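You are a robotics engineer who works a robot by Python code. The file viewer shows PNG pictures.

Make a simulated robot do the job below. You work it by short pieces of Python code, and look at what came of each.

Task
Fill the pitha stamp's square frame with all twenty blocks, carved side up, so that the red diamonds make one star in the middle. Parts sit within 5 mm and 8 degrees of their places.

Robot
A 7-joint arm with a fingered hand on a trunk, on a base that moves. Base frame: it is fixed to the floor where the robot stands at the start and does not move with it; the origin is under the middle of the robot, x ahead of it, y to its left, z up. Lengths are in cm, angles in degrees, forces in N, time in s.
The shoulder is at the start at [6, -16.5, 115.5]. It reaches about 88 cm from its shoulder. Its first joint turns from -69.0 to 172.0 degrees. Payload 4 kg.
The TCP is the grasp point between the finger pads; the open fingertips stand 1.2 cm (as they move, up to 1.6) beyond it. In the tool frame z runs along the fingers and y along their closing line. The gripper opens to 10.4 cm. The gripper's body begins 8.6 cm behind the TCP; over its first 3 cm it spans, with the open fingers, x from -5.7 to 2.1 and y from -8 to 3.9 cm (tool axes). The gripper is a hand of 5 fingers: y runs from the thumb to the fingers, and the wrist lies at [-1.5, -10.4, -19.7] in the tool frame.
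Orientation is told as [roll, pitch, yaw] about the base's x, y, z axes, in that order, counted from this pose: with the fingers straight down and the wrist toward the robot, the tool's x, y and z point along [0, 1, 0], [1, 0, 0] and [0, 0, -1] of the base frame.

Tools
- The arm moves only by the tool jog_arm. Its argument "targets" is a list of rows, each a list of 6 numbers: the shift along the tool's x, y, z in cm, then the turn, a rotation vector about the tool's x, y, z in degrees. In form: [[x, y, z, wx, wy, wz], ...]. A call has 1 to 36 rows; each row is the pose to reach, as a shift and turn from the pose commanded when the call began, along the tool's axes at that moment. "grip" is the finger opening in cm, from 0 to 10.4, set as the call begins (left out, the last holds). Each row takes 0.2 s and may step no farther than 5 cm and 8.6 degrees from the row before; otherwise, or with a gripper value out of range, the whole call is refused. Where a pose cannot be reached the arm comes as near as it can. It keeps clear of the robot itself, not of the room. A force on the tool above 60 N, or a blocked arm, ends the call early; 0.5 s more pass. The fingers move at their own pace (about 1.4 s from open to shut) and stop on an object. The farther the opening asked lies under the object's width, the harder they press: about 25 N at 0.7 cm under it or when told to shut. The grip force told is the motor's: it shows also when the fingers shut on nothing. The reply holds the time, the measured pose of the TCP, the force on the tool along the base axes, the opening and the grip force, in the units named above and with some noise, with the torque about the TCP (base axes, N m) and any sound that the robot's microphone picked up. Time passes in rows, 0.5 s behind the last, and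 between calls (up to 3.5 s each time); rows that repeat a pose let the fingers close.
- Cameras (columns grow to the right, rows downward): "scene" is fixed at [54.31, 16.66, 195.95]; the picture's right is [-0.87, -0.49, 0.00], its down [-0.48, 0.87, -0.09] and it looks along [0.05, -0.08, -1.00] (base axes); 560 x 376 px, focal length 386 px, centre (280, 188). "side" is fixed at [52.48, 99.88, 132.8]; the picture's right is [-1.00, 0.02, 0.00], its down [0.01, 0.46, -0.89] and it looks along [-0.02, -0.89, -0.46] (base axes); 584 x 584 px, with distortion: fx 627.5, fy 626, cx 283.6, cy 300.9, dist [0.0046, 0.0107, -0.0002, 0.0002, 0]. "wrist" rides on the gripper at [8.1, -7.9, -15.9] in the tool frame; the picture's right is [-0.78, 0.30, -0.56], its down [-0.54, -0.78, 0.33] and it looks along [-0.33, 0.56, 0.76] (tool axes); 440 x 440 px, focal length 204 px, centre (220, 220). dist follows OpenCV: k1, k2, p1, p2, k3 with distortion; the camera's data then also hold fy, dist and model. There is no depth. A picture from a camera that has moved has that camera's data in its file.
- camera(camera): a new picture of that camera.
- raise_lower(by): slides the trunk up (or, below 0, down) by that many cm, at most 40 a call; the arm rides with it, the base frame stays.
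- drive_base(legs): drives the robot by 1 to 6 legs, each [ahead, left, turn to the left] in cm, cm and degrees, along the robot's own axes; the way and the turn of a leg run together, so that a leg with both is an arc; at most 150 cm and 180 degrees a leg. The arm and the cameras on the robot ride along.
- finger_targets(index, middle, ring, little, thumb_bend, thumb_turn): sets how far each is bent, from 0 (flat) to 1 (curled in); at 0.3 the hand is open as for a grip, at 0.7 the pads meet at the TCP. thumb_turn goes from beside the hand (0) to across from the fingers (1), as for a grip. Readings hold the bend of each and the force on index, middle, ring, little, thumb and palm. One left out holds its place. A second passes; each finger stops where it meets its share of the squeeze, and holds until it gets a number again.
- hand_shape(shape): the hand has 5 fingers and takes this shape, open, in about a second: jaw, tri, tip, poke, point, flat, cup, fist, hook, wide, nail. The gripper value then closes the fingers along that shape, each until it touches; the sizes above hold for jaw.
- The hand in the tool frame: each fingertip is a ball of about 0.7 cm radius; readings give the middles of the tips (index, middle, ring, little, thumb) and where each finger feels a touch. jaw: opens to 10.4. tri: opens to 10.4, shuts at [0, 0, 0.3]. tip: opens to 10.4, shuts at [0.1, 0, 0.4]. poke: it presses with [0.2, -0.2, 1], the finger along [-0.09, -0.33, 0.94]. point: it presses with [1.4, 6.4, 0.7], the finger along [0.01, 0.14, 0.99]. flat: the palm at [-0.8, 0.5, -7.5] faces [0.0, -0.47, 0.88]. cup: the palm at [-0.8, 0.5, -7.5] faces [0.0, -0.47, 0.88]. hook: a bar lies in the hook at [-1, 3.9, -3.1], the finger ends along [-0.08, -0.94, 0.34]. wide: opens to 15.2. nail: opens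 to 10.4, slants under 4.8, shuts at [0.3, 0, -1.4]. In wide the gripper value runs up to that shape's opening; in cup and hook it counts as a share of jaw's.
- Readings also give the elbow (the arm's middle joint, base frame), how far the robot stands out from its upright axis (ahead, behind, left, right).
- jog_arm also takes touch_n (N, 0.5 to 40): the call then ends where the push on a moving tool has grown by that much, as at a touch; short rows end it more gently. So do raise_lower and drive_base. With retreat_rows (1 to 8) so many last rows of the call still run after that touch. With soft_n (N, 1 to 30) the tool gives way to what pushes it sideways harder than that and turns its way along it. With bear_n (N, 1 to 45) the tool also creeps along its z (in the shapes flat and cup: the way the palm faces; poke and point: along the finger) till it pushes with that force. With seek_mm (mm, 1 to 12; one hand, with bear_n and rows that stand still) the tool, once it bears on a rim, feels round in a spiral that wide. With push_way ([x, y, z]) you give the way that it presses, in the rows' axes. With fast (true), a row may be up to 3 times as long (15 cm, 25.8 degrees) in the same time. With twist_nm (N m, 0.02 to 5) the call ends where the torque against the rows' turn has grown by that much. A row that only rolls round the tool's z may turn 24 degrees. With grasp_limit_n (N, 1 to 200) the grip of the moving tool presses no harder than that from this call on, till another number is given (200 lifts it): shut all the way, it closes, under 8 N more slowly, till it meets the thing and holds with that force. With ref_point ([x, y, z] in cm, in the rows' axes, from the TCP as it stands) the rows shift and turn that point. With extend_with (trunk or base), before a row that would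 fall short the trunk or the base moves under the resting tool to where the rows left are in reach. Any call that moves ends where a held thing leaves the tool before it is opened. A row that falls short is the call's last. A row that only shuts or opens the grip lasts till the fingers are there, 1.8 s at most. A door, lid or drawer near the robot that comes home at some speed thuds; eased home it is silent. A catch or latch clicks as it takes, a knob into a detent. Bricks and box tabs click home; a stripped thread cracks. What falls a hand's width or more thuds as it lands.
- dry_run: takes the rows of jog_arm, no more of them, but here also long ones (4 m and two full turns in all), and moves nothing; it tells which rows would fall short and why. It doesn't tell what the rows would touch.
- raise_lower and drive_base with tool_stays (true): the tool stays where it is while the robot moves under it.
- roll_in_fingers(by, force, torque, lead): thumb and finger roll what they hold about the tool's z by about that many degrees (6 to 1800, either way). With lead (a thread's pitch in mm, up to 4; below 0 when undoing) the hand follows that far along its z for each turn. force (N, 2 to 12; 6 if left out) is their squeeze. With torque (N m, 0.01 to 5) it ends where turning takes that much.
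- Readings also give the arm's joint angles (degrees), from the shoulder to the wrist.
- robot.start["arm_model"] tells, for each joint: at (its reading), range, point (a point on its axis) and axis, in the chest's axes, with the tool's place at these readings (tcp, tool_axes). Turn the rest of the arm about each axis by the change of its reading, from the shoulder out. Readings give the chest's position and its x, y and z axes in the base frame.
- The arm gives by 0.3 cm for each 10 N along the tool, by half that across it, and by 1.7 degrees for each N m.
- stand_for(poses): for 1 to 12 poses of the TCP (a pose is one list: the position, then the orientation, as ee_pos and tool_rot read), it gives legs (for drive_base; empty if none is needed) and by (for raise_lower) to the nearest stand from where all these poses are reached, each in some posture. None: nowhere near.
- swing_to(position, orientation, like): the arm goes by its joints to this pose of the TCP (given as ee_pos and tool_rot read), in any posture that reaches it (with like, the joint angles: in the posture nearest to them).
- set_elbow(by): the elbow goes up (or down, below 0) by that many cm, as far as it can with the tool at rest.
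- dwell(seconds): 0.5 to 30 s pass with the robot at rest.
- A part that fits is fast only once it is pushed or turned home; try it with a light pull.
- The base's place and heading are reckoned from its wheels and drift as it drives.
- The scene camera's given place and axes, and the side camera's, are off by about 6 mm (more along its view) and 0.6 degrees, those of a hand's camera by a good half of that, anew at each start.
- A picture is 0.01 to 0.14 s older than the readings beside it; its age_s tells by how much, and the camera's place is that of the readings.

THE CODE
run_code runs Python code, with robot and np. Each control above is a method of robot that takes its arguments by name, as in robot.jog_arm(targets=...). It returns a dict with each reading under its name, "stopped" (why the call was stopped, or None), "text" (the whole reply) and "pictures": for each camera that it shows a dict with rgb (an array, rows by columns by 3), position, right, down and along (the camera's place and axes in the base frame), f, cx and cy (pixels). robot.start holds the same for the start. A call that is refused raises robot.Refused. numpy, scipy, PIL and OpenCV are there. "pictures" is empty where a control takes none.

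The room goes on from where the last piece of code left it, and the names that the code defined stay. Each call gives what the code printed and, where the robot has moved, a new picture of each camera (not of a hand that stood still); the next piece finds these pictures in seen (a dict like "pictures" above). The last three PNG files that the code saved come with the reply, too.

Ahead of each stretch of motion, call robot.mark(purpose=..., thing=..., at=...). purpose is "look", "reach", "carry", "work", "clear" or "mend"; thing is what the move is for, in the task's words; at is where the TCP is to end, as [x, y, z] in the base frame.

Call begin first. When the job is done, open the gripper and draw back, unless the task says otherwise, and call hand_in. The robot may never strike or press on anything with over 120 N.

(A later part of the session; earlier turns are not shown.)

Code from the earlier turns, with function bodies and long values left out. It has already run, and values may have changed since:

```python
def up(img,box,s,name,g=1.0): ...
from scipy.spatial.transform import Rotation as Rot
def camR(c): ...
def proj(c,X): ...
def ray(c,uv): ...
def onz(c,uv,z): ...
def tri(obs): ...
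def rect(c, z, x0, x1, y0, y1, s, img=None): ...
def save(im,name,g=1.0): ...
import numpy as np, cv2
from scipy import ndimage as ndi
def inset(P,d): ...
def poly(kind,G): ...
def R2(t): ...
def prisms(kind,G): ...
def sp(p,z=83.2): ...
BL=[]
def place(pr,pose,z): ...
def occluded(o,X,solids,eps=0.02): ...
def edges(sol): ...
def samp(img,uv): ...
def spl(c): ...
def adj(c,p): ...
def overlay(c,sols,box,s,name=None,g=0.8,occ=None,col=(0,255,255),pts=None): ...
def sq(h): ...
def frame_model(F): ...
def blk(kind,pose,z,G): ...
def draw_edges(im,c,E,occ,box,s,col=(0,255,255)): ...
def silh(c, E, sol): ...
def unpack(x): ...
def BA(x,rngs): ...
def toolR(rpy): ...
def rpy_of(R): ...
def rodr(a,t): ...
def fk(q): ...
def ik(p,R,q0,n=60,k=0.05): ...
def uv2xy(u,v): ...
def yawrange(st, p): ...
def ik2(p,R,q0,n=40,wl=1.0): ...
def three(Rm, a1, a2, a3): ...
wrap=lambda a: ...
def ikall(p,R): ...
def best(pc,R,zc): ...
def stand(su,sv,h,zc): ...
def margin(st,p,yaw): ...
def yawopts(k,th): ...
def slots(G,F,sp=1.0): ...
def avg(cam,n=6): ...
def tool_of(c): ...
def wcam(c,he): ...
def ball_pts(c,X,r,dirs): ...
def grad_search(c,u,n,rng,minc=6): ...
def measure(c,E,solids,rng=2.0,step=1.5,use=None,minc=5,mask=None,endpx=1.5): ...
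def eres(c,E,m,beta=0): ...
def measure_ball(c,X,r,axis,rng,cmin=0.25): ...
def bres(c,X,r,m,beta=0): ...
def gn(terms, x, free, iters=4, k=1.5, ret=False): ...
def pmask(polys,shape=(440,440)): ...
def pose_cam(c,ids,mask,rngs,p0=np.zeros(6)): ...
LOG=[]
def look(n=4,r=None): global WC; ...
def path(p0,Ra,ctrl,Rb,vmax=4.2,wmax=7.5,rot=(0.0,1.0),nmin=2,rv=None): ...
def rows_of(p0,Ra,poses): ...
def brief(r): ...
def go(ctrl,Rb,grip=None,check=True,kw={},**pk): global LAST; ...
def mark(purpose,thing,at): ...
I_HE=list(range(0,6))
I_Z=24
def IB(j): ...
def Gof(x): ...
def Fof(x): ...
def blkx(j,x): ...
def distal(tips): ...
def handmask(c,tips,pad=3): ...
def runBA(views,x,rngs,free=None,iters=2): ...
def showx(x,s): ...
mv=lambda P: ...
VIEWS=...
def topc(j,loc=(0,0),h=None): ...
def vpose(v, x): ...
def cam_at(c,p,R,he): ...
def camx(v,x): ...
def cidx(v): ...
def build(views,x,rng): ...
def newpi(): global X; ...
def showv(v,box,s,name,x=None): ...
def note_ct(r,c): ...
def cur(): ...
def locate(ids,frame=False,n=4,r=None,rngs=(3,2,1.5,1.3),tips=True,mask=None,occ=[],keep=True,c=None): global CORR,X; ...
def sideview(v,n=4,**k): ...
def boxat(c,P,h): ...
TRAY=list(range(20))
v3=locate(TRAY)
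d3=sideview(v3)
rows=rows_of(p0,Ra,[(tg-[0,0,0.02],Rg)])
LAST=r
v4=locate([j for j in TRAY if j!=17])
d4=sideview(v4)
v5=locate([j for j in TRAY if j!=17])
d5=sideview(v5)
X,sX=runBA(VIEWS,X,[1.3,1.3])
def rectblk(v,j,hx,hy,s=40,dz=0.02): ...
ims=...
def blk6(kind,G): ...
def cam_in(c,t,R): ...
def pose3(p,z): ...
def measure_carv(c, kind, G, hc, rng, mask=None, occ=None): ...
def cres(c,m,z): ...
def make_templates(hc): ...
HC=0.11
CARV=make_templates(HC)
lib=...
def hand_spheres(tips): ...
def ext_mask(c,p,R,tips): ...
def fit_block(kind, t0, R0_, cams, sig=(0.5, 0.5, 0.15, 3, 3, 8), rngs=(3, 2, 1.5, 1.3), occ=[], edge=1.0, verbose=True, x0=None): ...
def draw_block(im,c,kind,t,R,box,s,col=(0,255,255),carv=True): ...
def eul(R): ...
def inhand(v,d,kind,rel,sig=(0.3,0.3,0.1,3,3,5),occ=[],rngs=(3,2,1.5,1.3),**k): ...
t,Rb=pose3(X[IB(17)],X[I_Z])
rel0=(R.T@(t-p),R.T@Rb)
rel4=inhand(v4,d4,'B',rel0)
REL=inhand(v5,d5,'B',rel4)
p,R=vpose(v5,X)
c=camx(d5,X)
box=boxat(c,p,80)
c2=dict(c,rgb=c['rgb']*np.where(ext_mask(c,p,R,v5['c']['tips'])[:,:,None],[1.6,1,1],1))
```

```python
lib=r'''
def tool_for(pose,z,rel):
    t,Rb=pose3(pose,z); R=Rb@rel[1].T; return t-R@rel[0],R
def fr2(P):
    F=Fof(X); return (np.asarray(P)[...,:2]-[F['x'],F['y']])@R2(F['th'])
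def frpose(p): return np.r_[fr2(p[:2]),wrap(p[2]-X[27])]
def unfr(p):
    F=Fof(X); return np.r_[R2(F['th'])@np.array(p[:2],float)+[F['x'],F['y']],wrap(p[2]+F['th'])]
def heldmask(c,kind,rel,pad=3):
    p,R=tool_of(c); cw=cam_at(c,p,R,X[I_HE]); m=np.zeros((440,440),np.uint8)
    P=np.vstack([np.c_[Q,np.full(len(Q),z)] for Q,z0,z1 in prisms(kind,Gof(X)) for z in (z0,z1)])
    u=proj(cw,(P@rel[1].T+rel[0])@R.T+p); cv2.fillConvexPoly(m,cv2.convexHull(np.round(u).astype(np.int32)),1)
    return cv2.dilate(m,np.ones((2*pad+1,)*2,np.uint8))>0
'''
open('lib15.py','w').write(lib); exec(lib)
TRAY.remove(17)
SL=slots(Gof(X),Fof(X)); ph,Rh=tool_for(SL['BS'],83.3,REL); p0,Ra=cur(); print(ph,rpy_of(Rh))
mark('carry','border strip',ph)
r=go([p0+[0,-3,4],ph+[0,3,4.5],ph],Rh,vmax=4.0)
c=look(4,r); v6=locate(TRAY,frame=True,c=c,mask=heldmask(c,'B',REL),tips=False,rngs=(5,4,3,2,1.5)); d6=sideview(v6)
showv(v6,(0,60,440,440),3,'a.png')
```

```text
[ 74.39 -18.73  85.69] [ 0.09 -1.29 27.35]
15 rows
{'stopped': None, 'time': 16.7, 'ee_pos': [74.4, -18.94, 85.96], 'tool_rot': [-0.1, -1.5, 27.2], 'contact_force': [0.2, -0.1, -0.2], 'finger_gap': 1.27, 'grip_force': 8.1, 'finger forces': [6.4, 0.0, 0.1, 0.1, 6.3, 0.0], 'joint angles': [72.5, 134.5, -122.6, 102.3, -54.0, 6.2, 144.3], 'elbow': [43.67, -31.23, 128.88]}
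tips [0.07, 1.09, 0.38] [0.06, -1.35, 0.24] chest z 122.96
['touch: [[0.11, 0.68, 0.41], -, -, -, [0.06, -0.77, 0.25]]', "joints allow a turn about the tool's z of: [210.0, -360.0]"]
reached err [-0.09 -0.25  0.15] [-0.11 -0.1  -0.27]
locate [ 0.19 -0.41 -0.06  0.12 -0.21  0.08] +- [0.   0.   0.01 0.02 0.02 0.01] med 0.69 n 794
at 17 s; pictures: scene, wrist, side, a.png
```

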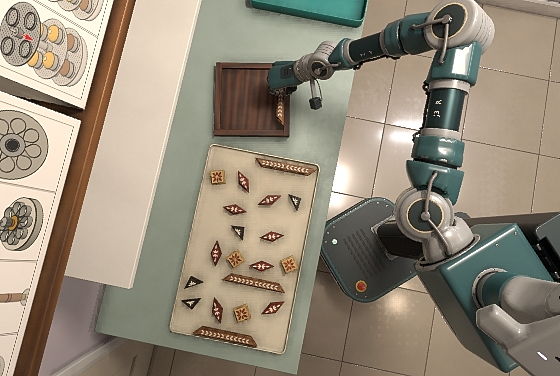

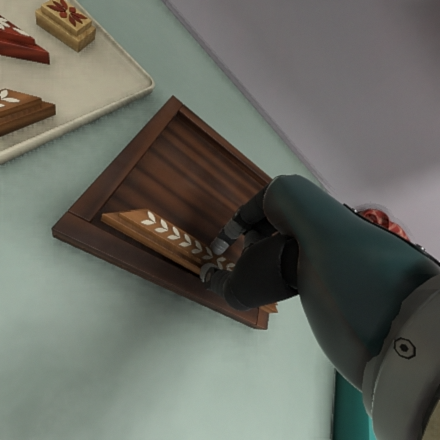

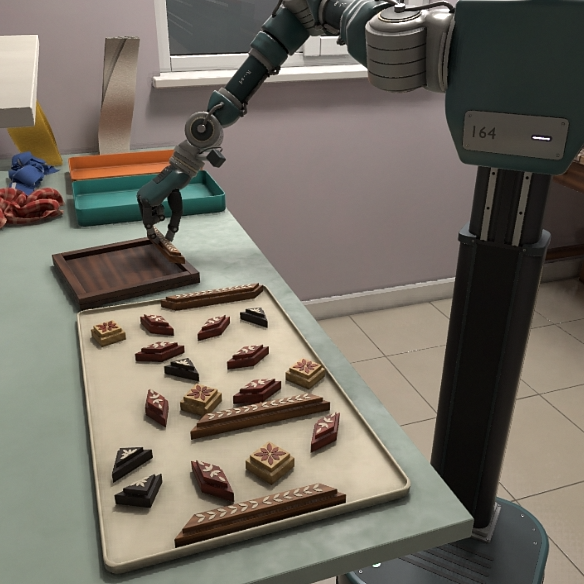

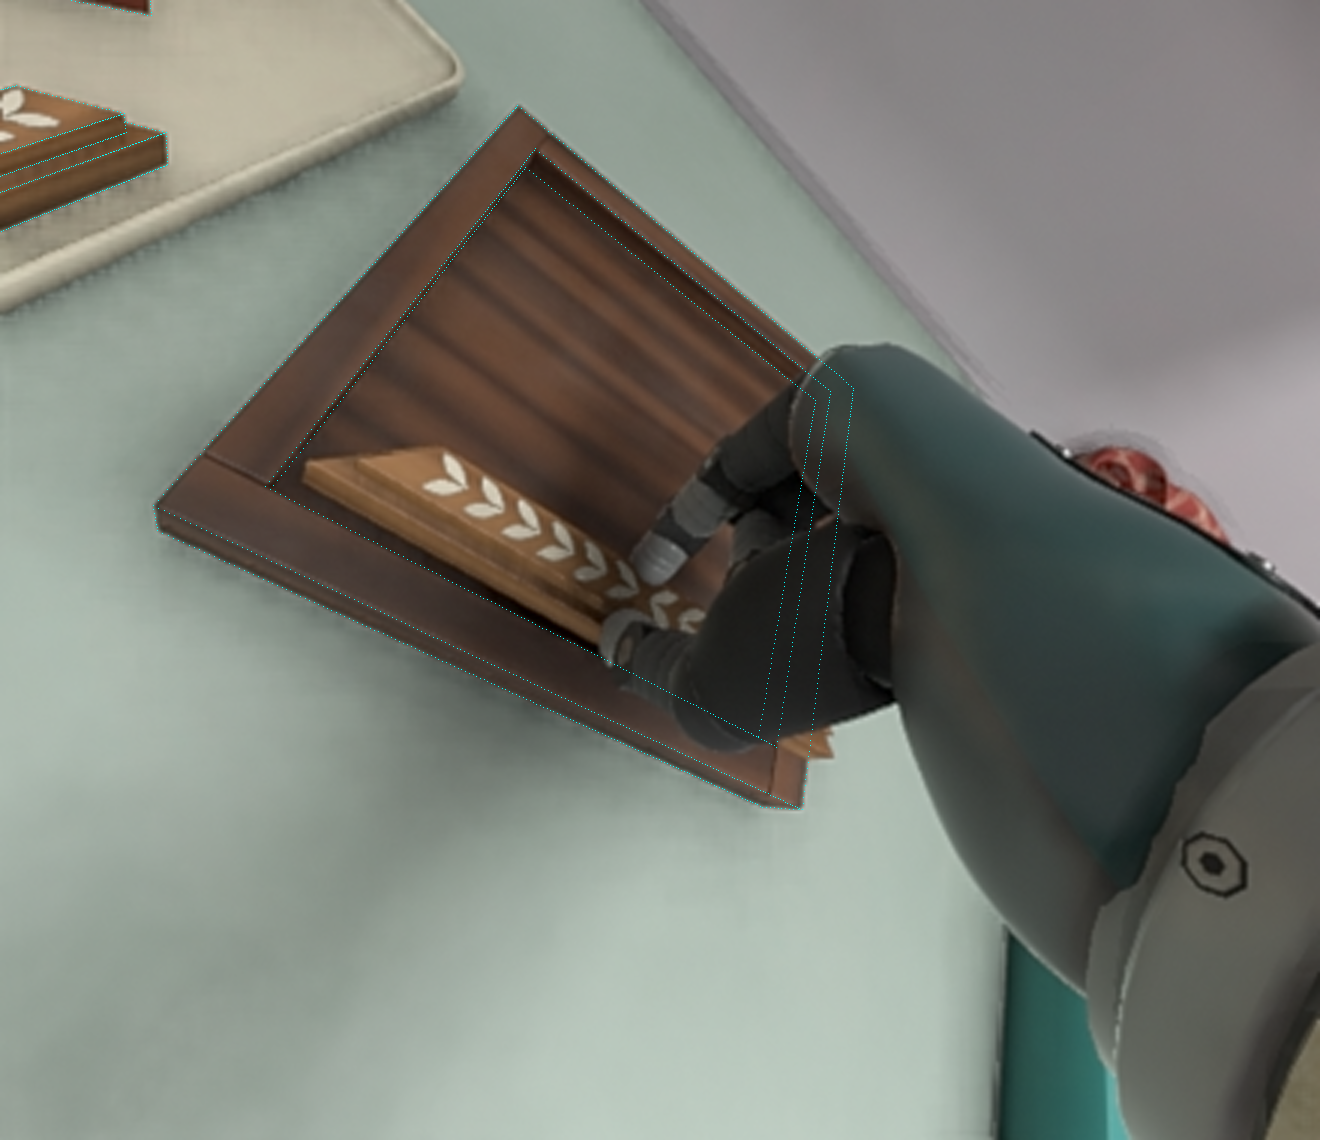

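```python
VS=[0.08,0.1]
X,sX=runBA(VIEWS,X,[1.5,1.3,1.3]); showx(X,sX); CORR=X[v6['pi']].copy()
for v in VIEWS:
    if v['kind']=='w': print(X[v['pi']])
HC=0.11; CARV=make_templates(HC)
v6['mask0']=v6['mask']; vv=dict(v6,mask=handmask(v6['c'],v6['c']['tips']))
inhand(vv,None,'B',REL,sig=(0.3,0.3,0.3,3,3,5),rngs=(3,2,1.5,1.3,1.3)); REL=inhand(vv,d6,'B',REL,rngs=(3,2,1.5,1.3,1.3))
def showheld(v,d,kind,rel,box=(60,150,310,350),s=5,h=70):
    p,R=vpose(v,X); c=camx(v,X); im=showv(dict(v,tips=None),box,s,None); save(draw_block(im,c,kind,p+R@rel[0],R@rel[1],box,s),'b.png')
    if d is not None:
        c=camx(d,X); box=boxat(c,p,h); s=int(1200/(2*h)); im=overlay(c,None,box,s)
        if v.get('frame'): fs,fE=frame_model(Fof(X)); draw_edges(im,c,fE,fs,box,s,(0,255,0))
        save(draw_block(im,c,kind,p+R@rel[0],R@rel[1],box,s),'c.png')
showheld(v6,d6,'B',REL,box=(40,150,310,350))
p,R=vpose(v6,X); t=p+R@REL[0]; print(fr2(t),eul(R@REL[1])[2]-X[27], frpose(slots(Gof(X),Fof(X))['BS']))
```

```text
1.5 med 0.56 he [-0.57  0.43  0.65  0.16  0.19  0.03] G [ 4.21  2.42  0.06  0.44  1.33  2.04 80.58]
1.3 med 0.54 he [-0.57  0.43  0.66  0.15  0.19  0.03] G [ 4.21  2.42  0.06  0.44  1.33  2.04 80.59]
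1.3 med 0.54 he [-0.57  0.43  0.66  0.15  0.19  0.04] G [ 4.21  2.42  0.06  0.44  1.33  2.04 80.59]
he [-0.567  0.432  0.659  0.152  0.189  0.037] +- [0.019 0.019 0.023 0.043 0.042 0.069]
side [-0.001 -0.36  -0.359  0.041  0.104  0.209] +- [0.107 0.098 0.064 0.011 0.013 0.071]
scene [-0.019 -0.567  0.039 -0.729 -0.698  0.083] +- [0.318 0.194 0.134 0.092 0.157 0.073]
G,zt [ 4.211  2.416  0.059  0.442  1.327  2.04  80.59 ] +- [0.006 0.004 0.001 0.001 0.003 0.003 0.038]
F [ 81.531 -14.472  28.471  11.373   9.648  80.178  81.216  82.314] +- [0.057 0.055 0.073 0.014 0.012 0.039 0.039 0.038]
r,beta [ 0.686  0.747 -0.088  0.006  0.077] +- [0.008 0.008 0.016 0.014 0.028]
[-0.13  0.06  0.01  0.07  0.08  0.01]
[ 0.03  0.02  0.05 -0.04  0.02 -0.02]
[ 0.08  0.04  0.06 -0.04 -0.02  0.01]
[-0.06  0.05 -0.08 -0.07  0.09 -0.02]
[ 0.   -0.01 -0.06  0.02  0.04 -0.11]
[ 0.06 -0.14  0.02  0.04 -0.05  0.05]
D 134
S 155
T 70
B 460
 fit B [-0.02  0.02  0.08 -1.25  0.38 -1.14] +- [0.   0.01 0.02 0.15 0.23 0.11] [(215, 0.69), (212, 0.36)]
 block at [ 74.19 -19.1   83.63] [ -1.14   0.21 -62.65]  top centre in tool [ 0.05 -0.1   0.27]
 fit B [-0.    0.05  0.03 -1.62 -0.18 -1.4 ] +- [0.   0.01 0.01 0.14 0.14 0.07] [(184, 1.0), (213, 0.33), (50, 0.38), (27, 0.21)]
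 block at [ 74.22 -19.12  83.59] [ -1.5   -0.36 -62.91]  top centre in tool [ 0.03 -0.08  0.31]
[-8.65 -0.6 ] -91.37780184045869 [ -8.4  -0.  -90. ]
at 17 s; pictures: a.png, b.png, c.png
```

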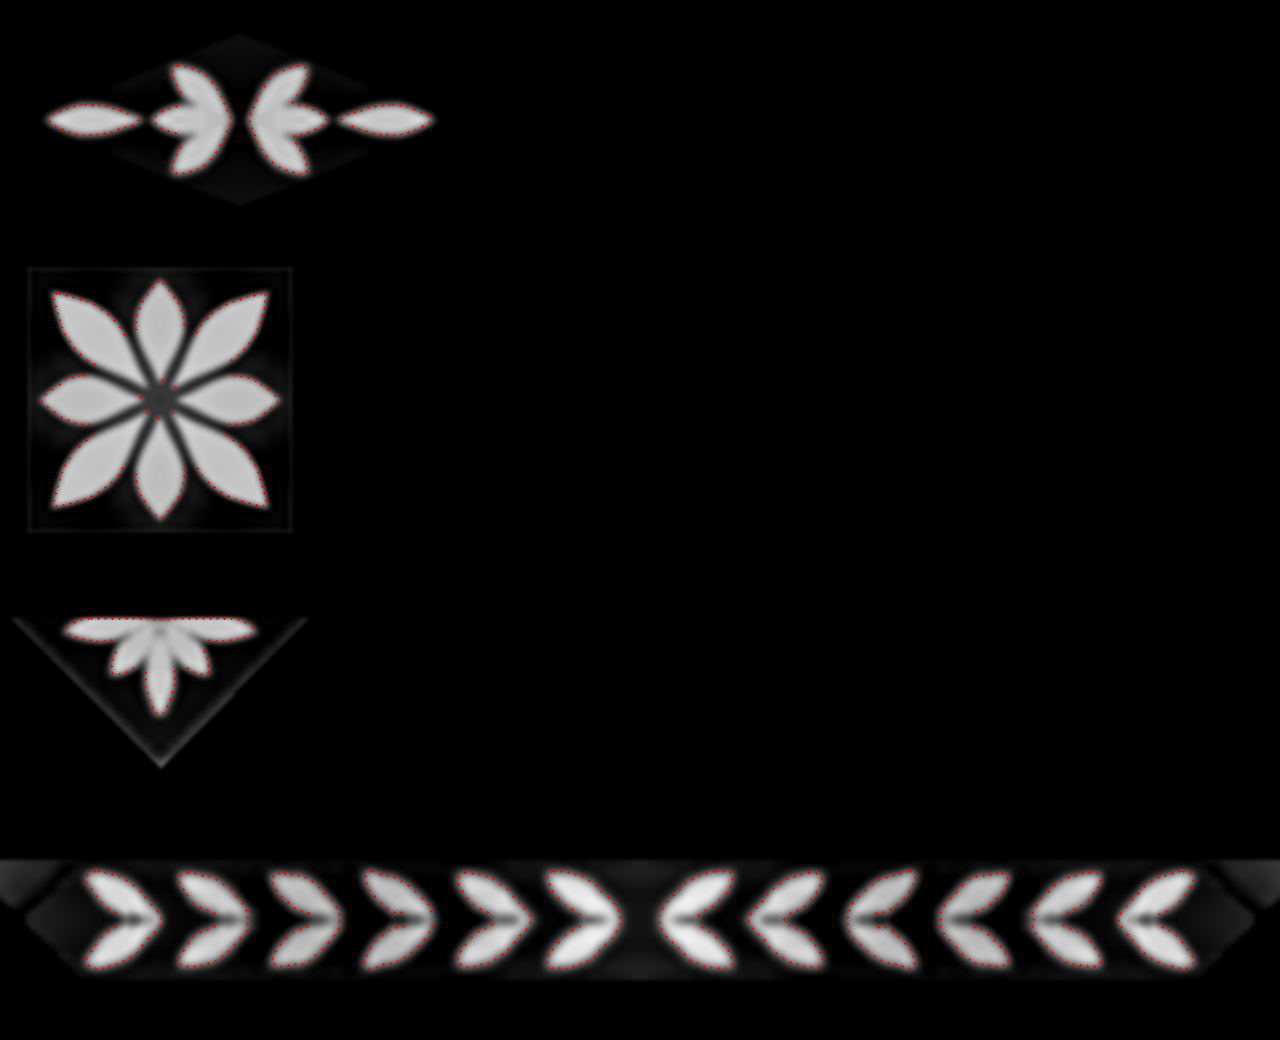

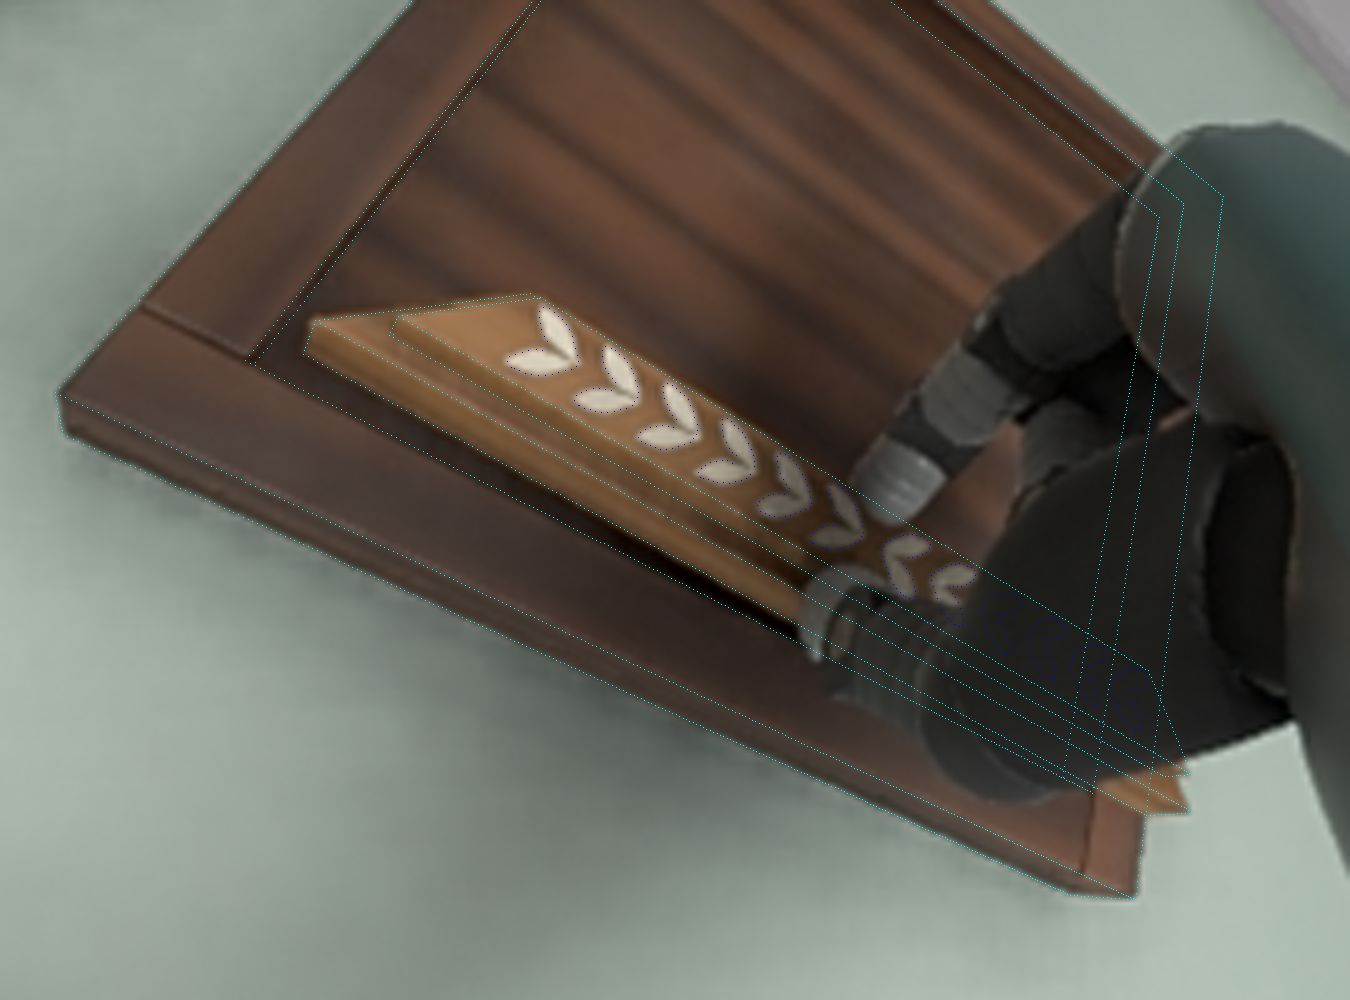

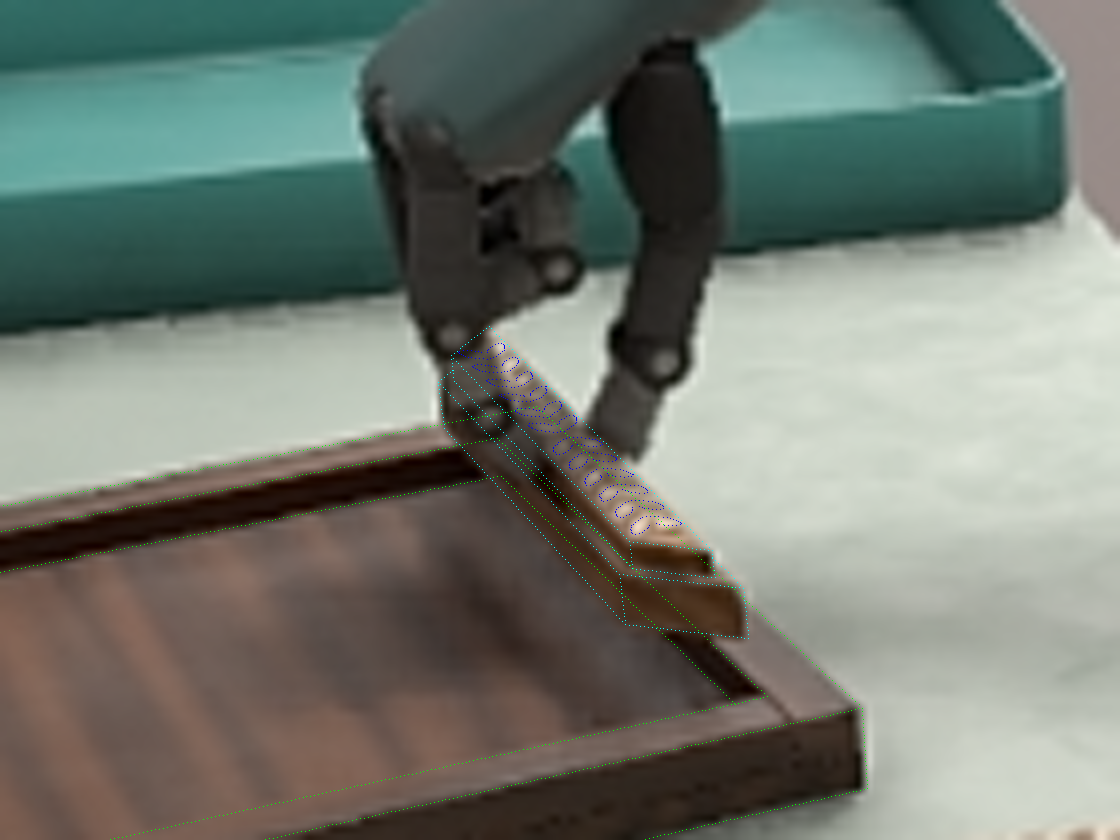

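```python
lib=r'''
def held_state(kind,occ=[],ids=None,keep=True,sig=(0.2,0.2,0.15,3,3,4),rngs=(3,2,1.5,1.3),side=True):
    global REL
    c=look(4,LAST); v=locate(TRAY if ids is None else ids,frame=True,c=c,mask=heldmask(c,kind,REL),tips=False,rngs=rngs,occ=occ,keep=keep)
    d=sideview(v,3) if side else None
    vv=dict(v,mask=handmask(c,c['tips'])); REL=inhand(vv,d,kind,REL,sig=sig,occ=occ,rngs=(2.5,2,1.5,1.3,1.3))
    p,R=vpose(v,X); t=p+R@REL[0]; print(' IN FRAME',fr2(t),'yaw %.2f'%wrap(eul(R@REL[1])[2]-X[27]),'above floor %.2f'%(t[2]-X[31]))
    return v,d
'''
open('lib16.py','w').write(lib); exec(lib)
p1,R1=tool_for(unfr([-8.2,0,-90]),X[32]+0.3,REL); p0,Ra=cur()
mark('carry','border strip',p1)
r=go([p1+[0,0,0.4],p1],R1,vmax=0.6)
v7,d7=held_state('B'); showheld(v7,d7,'B',REL,box=(40,150,310,350))
```

```text
4 rows
{'stopped': None, 'time': 18.6, 'ee_pos': [74.7, -18.18, 84.77], 'tool_rot': [0.1, -3.1, 28.8], 'contact_force': [0.1, -0.9, -1.1], 'finger_gap': 1.27, 'grip_force': 8.1, 'finger forces': [6.4, 0.0, 0.1, 0.1, 6.3, 0.0], 'joint angles': [78.5, 135.2, -125.2, 101.2, -54.7, 7.1, 140.8], 'elbow': [42.86, -31.75, 126.41]}
tips [0.07, 1.09, 0.38] [0.06, -1.35, 0.24] chest z 122.97
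['touch: [[0.12, 0.69, 0.33], -, -, -, [0.06, -0.74, 0.29]]', "joints allow a turn about the tool's z of: [210.0, -360.0]"]
reached err [ 0.19  0.17 -0.12] [ 0.13 -0.23  0.25]
locate [ 0.03 -0.22 -0.01  0.09 -0.11 -0.  ] +- [0.   0.   0.01 0.01 0.02 0.01] med 0.50 n 897
 fit B [-0.   -0.01  0.01  0.29 -0.12 -0.14] +- [0.   0.01 0.02 0.14 0.15 0.07] [(221, 0.66), (211, 0.45), (50, 0.42), (35, 0.31)]
 block at [ 74.49 -18.29  82.48] [  0.63  -0.1  -61.47]  top centre in tool [ 0.04 -0.09  0.3 ]
 IN FRAME [-8.01  0.  ] yaw -89.95 above floor 1.26
at 19 s; pictures: scene, wrist, side, b.png, c.png
```

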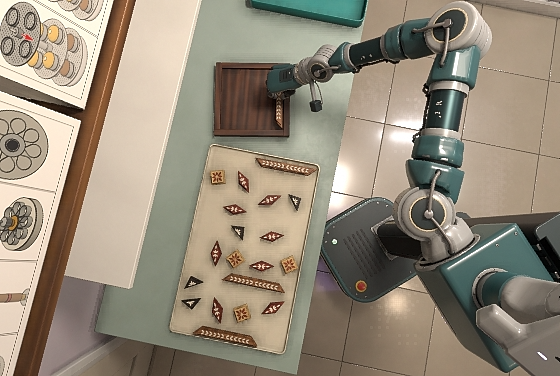

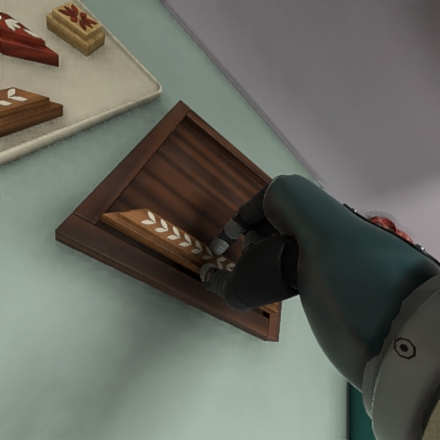

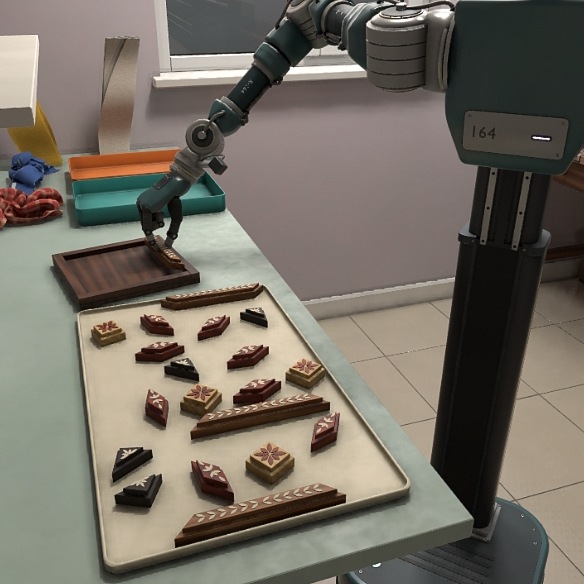

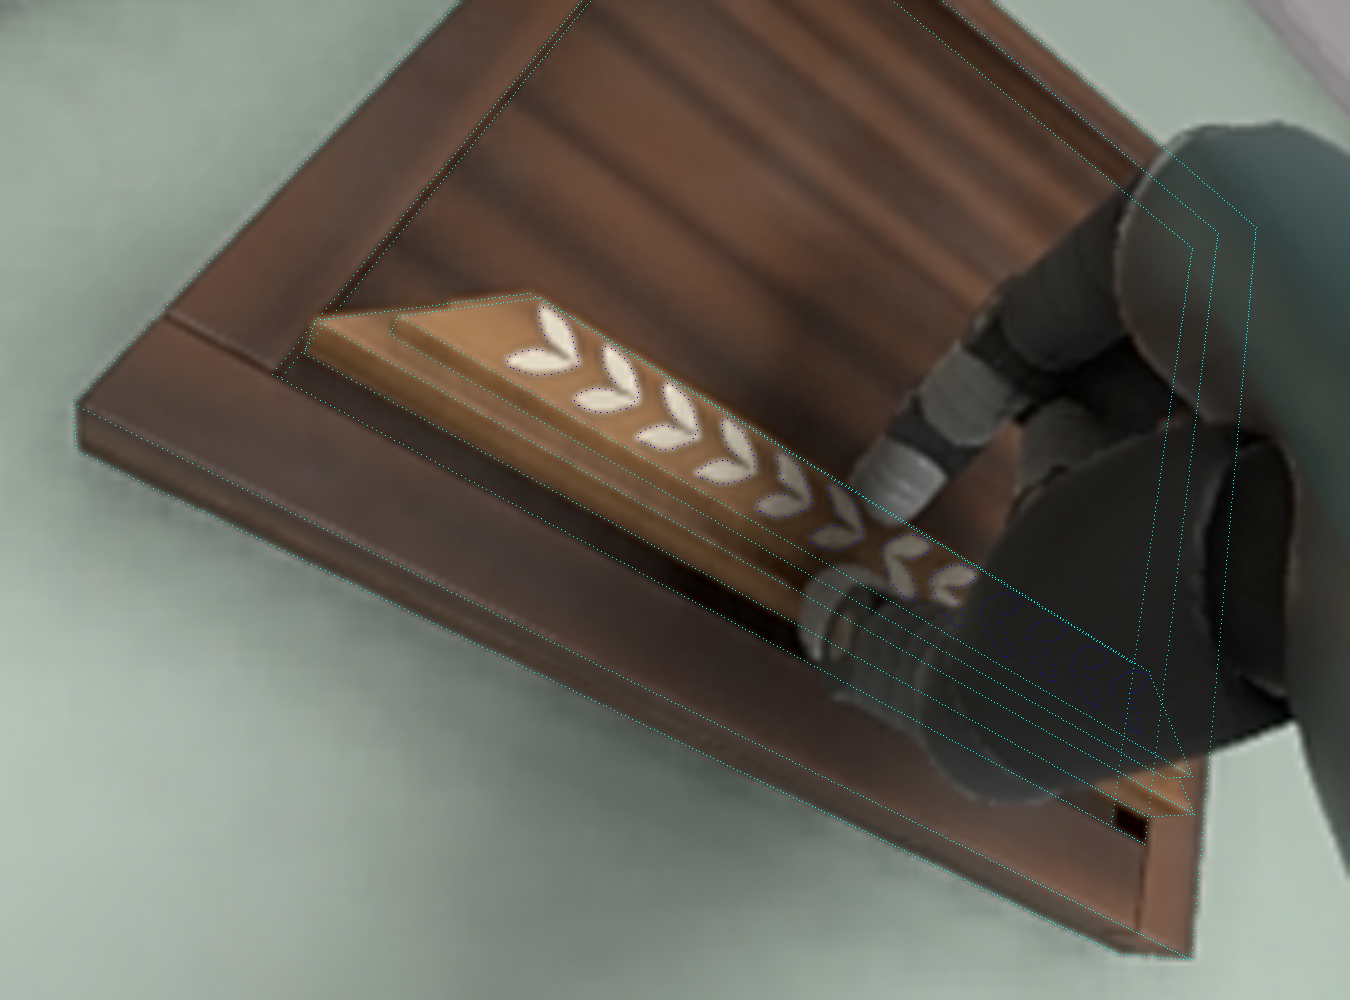

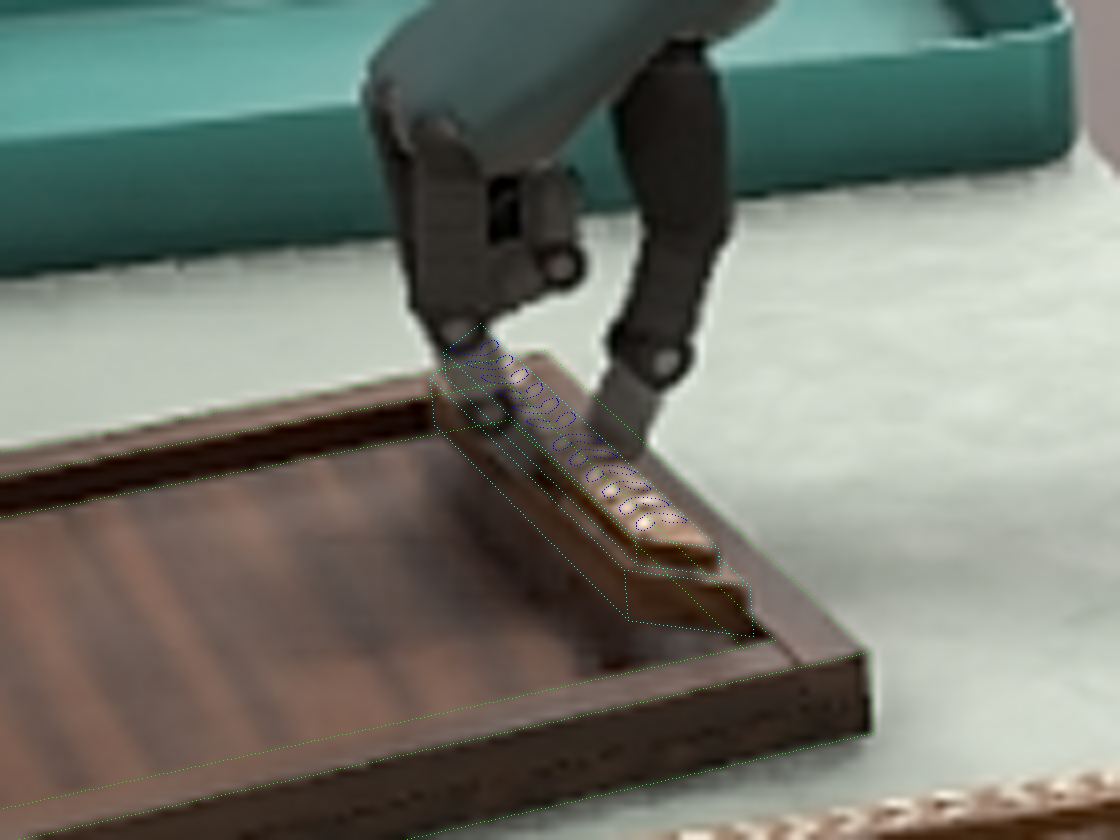

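```python
wv=[v for v in VIEWS if v['kind']=='w']
p,R=vpose(wv[0],X)
for (rows,a,rr),v in zip([LOG[0],LOG[1],([rows_ for rows_ in [rows[0]]],0,0)]+LOG[2:],wv[1:]) if False else []: pass
seq=[LOG[0][0][-1],LOG[1][0][-1],rows[0]]+[l[0][-1] for l in LOG[2:]]
pc,Rc=p.copy(),R.copy()
for row,v in zip(seq,wv[1:]):
    pc=pc+Rc@np.array(row[:3]); Rc=Rc@Rot.from_rotvec(np.radians(row[3:])).as_matrix()
    p,R=vpose(v,X); print(np.array(row),'E',p-pc,np.degrees(Rot.from_matrix(R@Rc.T).as_rotvec()))
c=look(4,LAST); v=locate(TRAY,frame=True,c=c,mask=heldmask(c,'B',REL),tips=False,keep=False); p,R=vpose(v,X); print('now',p-pc,np.degrees(Rot.from_matrix(R@Rc.T).as_rotvec()),c['position']-v7['c']['position'])
```

```text
[-11.77   4.47  22.02  -0.23  -0.03  43.29] E [0.09 0.03 0.05] [ 0.05 -0.05 -0.17]
[-0.15  0.88  7.21 -0.03 -0.09 -0.45] E [-0.05  0.03 -0.  ] [ 0.03  0.14 -0.16]
[-0.04  0.13 -0.08 -0.14 -0.03  0.01] E [-0.1   0.02 -0.02] [ 0.02  0.24 -0.15]
[ 0. -0. -3.  0.  0.  0.] E [-0.07 -0.04  0.  ] [ 0.04  0.27 -0.15]
[-44.99 -12.8    0.31  -1.38   0.15 -10.81] E [-0.21 -0.42  0.2 ] [-0.05  0.08 -0.26]
[ 0.6   0.35  0.98 -1.5   0.41 -1.37] E [-0.05 -0.33  0.05] [ 0.13 -0.21 -0.06]
locate [ 0.03 -0.22 -0.01  0.09 -0.11 -0.  ] +- [0.   0.   0.01 0.01 0.02 0.01] med 0.49 n 899
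now [-0.05 -0.33  0.05] [ 0.13 -0.21 -0.06] [0. 0. 0.]
at 19 s; pictures: none, as the robot has not moved
```

```python
lib=r'''
def jog(poses,grip=None,**kw):
    global LAST
    p0,Ra=cur(); rows=rows_of(p0,Ra,poses); a=dict(kw)
    if grip is not None: a['grip']=float(grip)
    r=robot.jog_arm(targets=rows,**a); LAST=r; LOG.append((rows,a,{k:v for k,v in r.items() if k!='pictures'})); print(len(rows),'rows'); brief(r); return r
'''
open('lib17.py','w').write(lib); exec(lib)
zf=X[31]
seq=[(-8.05,0.95),(-8.12,0.55),(-8.22,0.25),(-8.33,0.1),(-8.40,0.03),(-8.40,0.03)]
poses=[tool_for(unfr([x_,0,-90]),zf+z_,REL) for x_,z_ in seq]
mark('carry','border strip',poses[-1][0])
r=jog(poses,touch_n=3)
v8,d8=held_state('B'); showheld(v8,d8,'B',REL,box=(40,150,310,350))
```

```text
6 rows
{'stopped': "stopped in row 5: the force on the tool changed by as much as was asked; the commanded pose now lies on the row's line, as far along as the tool got", 'time': 20.0, 'ee_pos': [74.45, -18.04, 83.85], 'tool_rot': [0.3, -2.7, 28.7], 'contact_force': [0.5, -1.4, 0.3], 'finger_gap': 1.27, 'grip_force': 8.0, 'finger forces': [6.9, 0.0, 0.0, 0.0, 7.4, 0.1], 'joint angles': [79.0, 134.2, -126.6, 100.4, -54.3, 6.6, 140.4], 'elbow': [43.6, -31.46, 125.69]}
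tips [0.12, 1.18, 0.35] [0.07, -1.35, 0.11] chest z 122.96
['touch: [[0.14, 0.83, 0.45], -, -, -, [-0.02, -0.8, 0.3]]', "joints allow a turn about the tool's z of: [210.0, -360.0]", "stopped in row 5: the force on the tool changed by as much as was asked; the commanded pose now lies on the row's line, as far along as the tool got"]
locate [ 0.06 -0.07  0.09  0.14 -0.09  0.13] +- [0.   0.   0.01 0.01 0.02 0.01] med 0.45 n 871
 fit B [ 0.02  0.05  0.02 -2.42  2.85  0.44] +- [0.   0.01 0.01 0.18 0.14 0.08] [(185, 0.72), (210, 0.53), (48, 0.41), (33, 0.23)]
 block at [ 74.34 -18.16  81.62] [ -2.28   2.85 -61.06]  top centre in tool [ 0.02 -0.04  0.28]
 IN FRAME [-8.08  0.18] yaw -89.53 above floor 0.40
at 20 s; pictures: scene, wrist, side, b.png, c.png
```

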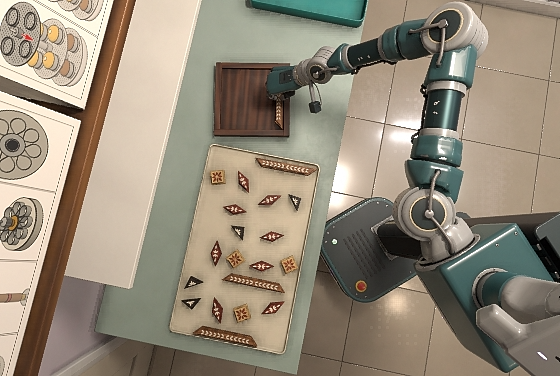

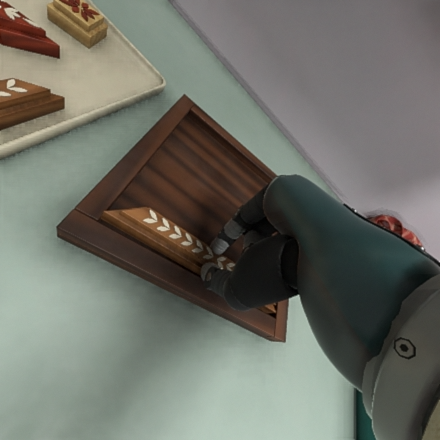

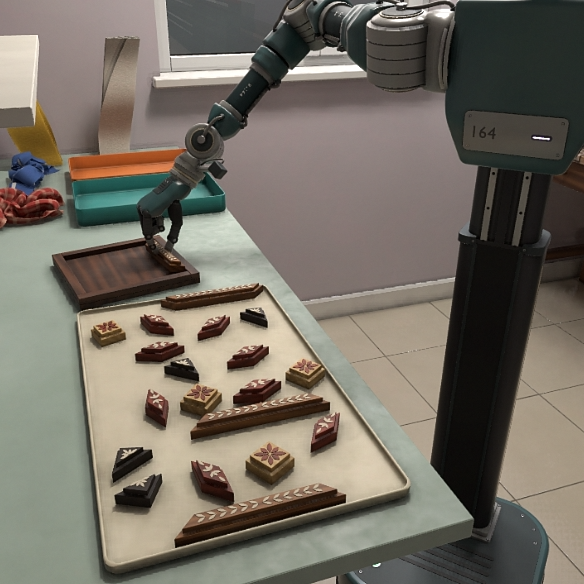

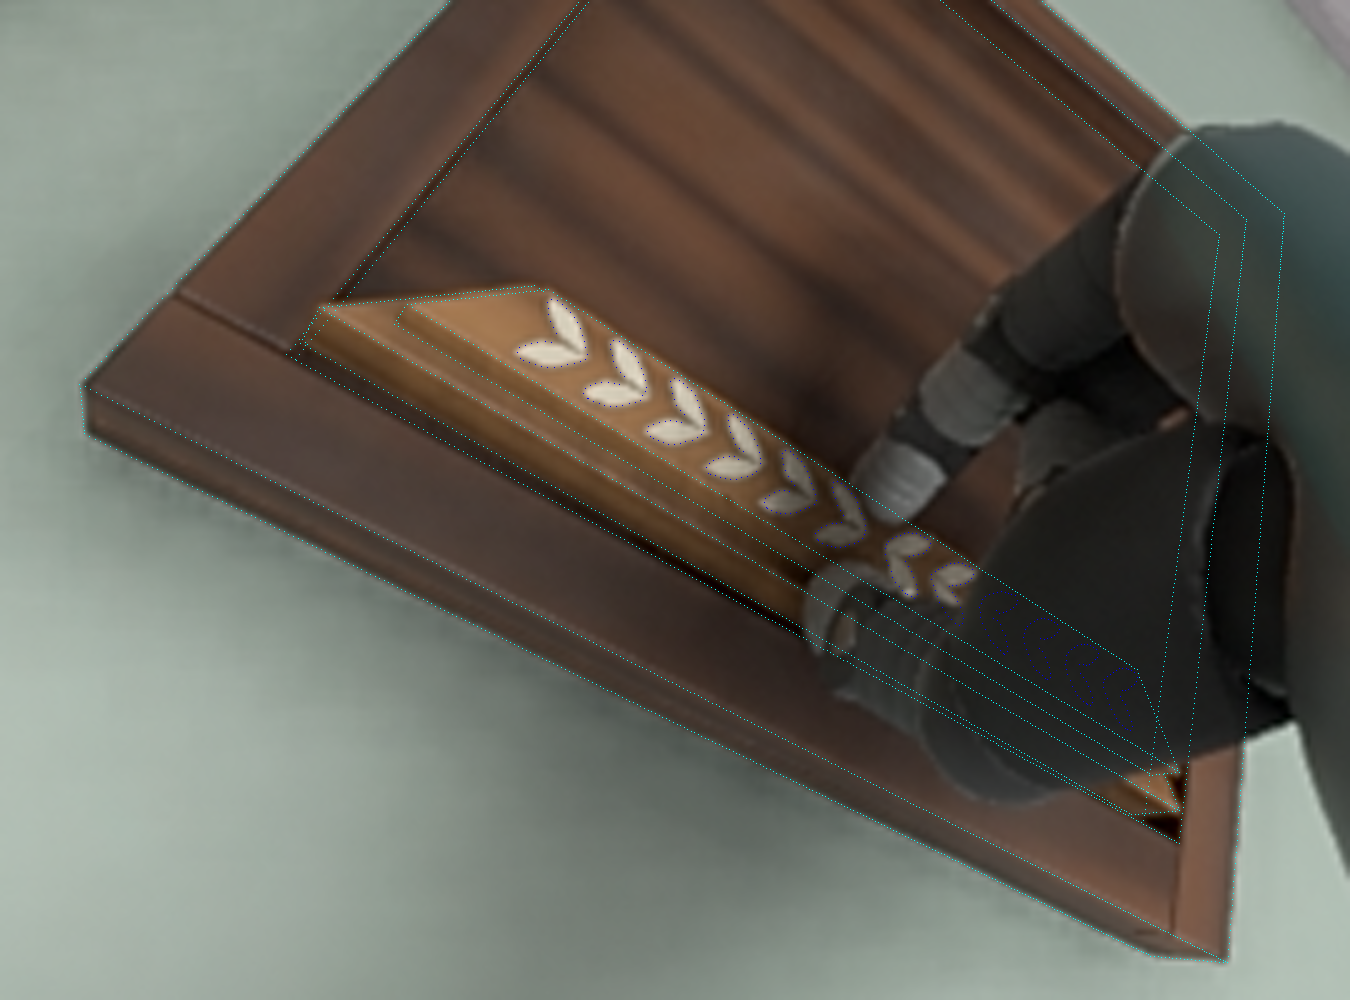

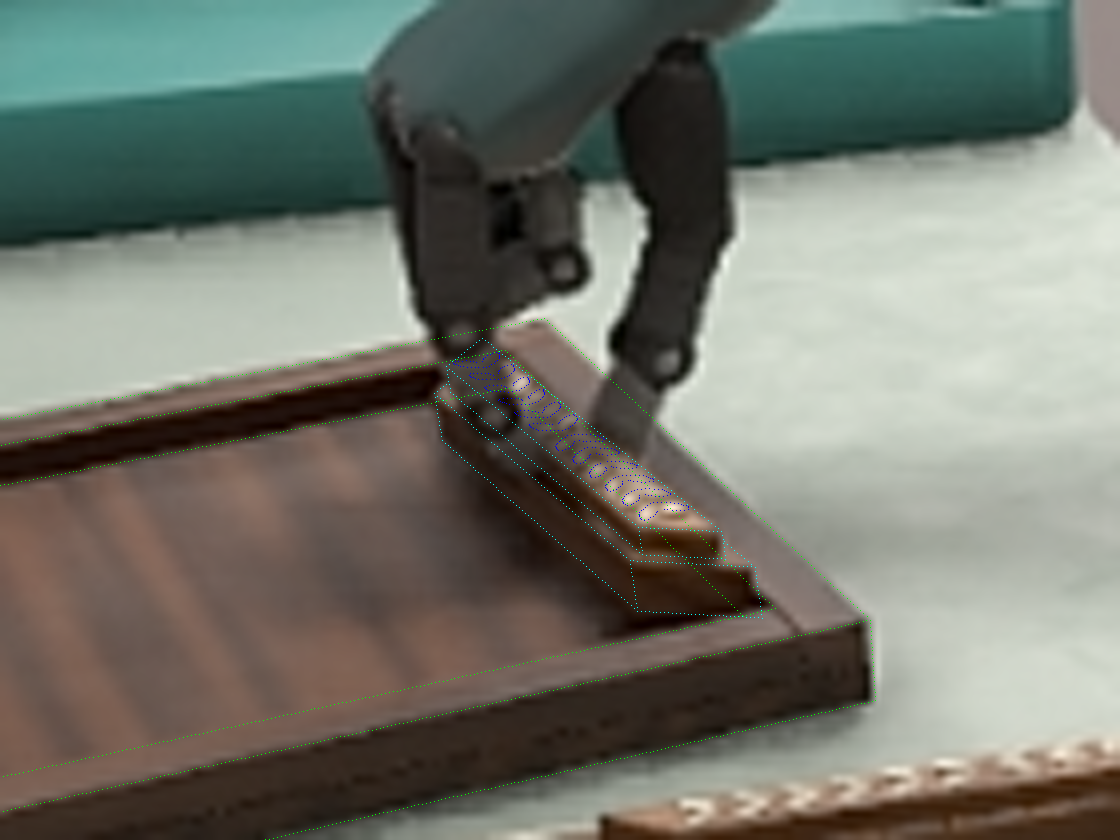

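```python
p0,Ra=cur(); RF=Rot.from_euler('z',X[27],degrees=True).as_matrix()
dR=Rot.from_euler('z',-0.4,degrees=True).as_matrix()
poses=[(p0+RF@np.array(d),dR@Ra) for d in [(-0.03,-0.12,0.0),(-0.08,-0.2,-0.03),(-0.14,-0.2,-0.15),(-0.2,-0.2,-0.28),(-0.24,-0.2,-0.36),(-0.24,-0.2,-0.36),(-0.24,-0.2,-0.36)]]
mark('mend','border strip',poses[-1][0])
r=jog(poses,touch_n=4)
v9,d9=held_state('B'); showheld(v9,d9,'B',REL,box=(40,150,310,350)); print(RF.T@(cur()[0]-p0))
```

```text
7 rows
{'stopped': None, 'time': 21.6, 'ee_pos': [74.56, -18.33, 83.75], 'tool_rot': [0.4, -2.7, 28.1], 'contact_force': [0.2, 0.7, 0.3], 'finger_gap': 1.24, 'grip_force': 8.0, 'finger forces': [7.3, 0.0, 0.0, 0.1, 8.7, 0.1], 'joint angles': [79.9, 134.5, -127.3, 99.9, -54.0, 6.7, 140.0], 'elbow': [43.4, -31.68, 125.63]}
tips [0.1, 1.03, 0.46] [0.0, -1.35, 0.29] chest z 122.97
['mean force: [-0.05, 0.38, 0.74]', 'touch: [[0.1, 0.72, 0.36], -, -, -, [0.12, -1.0, 0.5]]', "joints allow a turn about the tool's z of: [210.0, -360.0]"]
locate [-0.04 -0.19 -0.08  0.12 -0.11  0.03] +- [0.   0.   0.01 0.01 0.02 0.01] med 0.45 n 840
 fit B [-0.   -0.06 -0.09  8.21 -2.51  1.01] +- [0.   0.01 0.01 0.19 0.14 0.07] [(208, 0.81), (210, 0.51), (53, 0.39), (31, 0.35)]
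 block at [ 74.49 -18.4   81.27] [  5.97   0.4  -60.61]  top centre in tool [ 0.03 -0.11  0.37]
 IN FRAME [-8.07 -0.09] yaw -89.08 above floor 0.05
[-0.21 -0.2  -0.26]
at 22 s; pictures: scene, wrist, side, b.png, c.png
```

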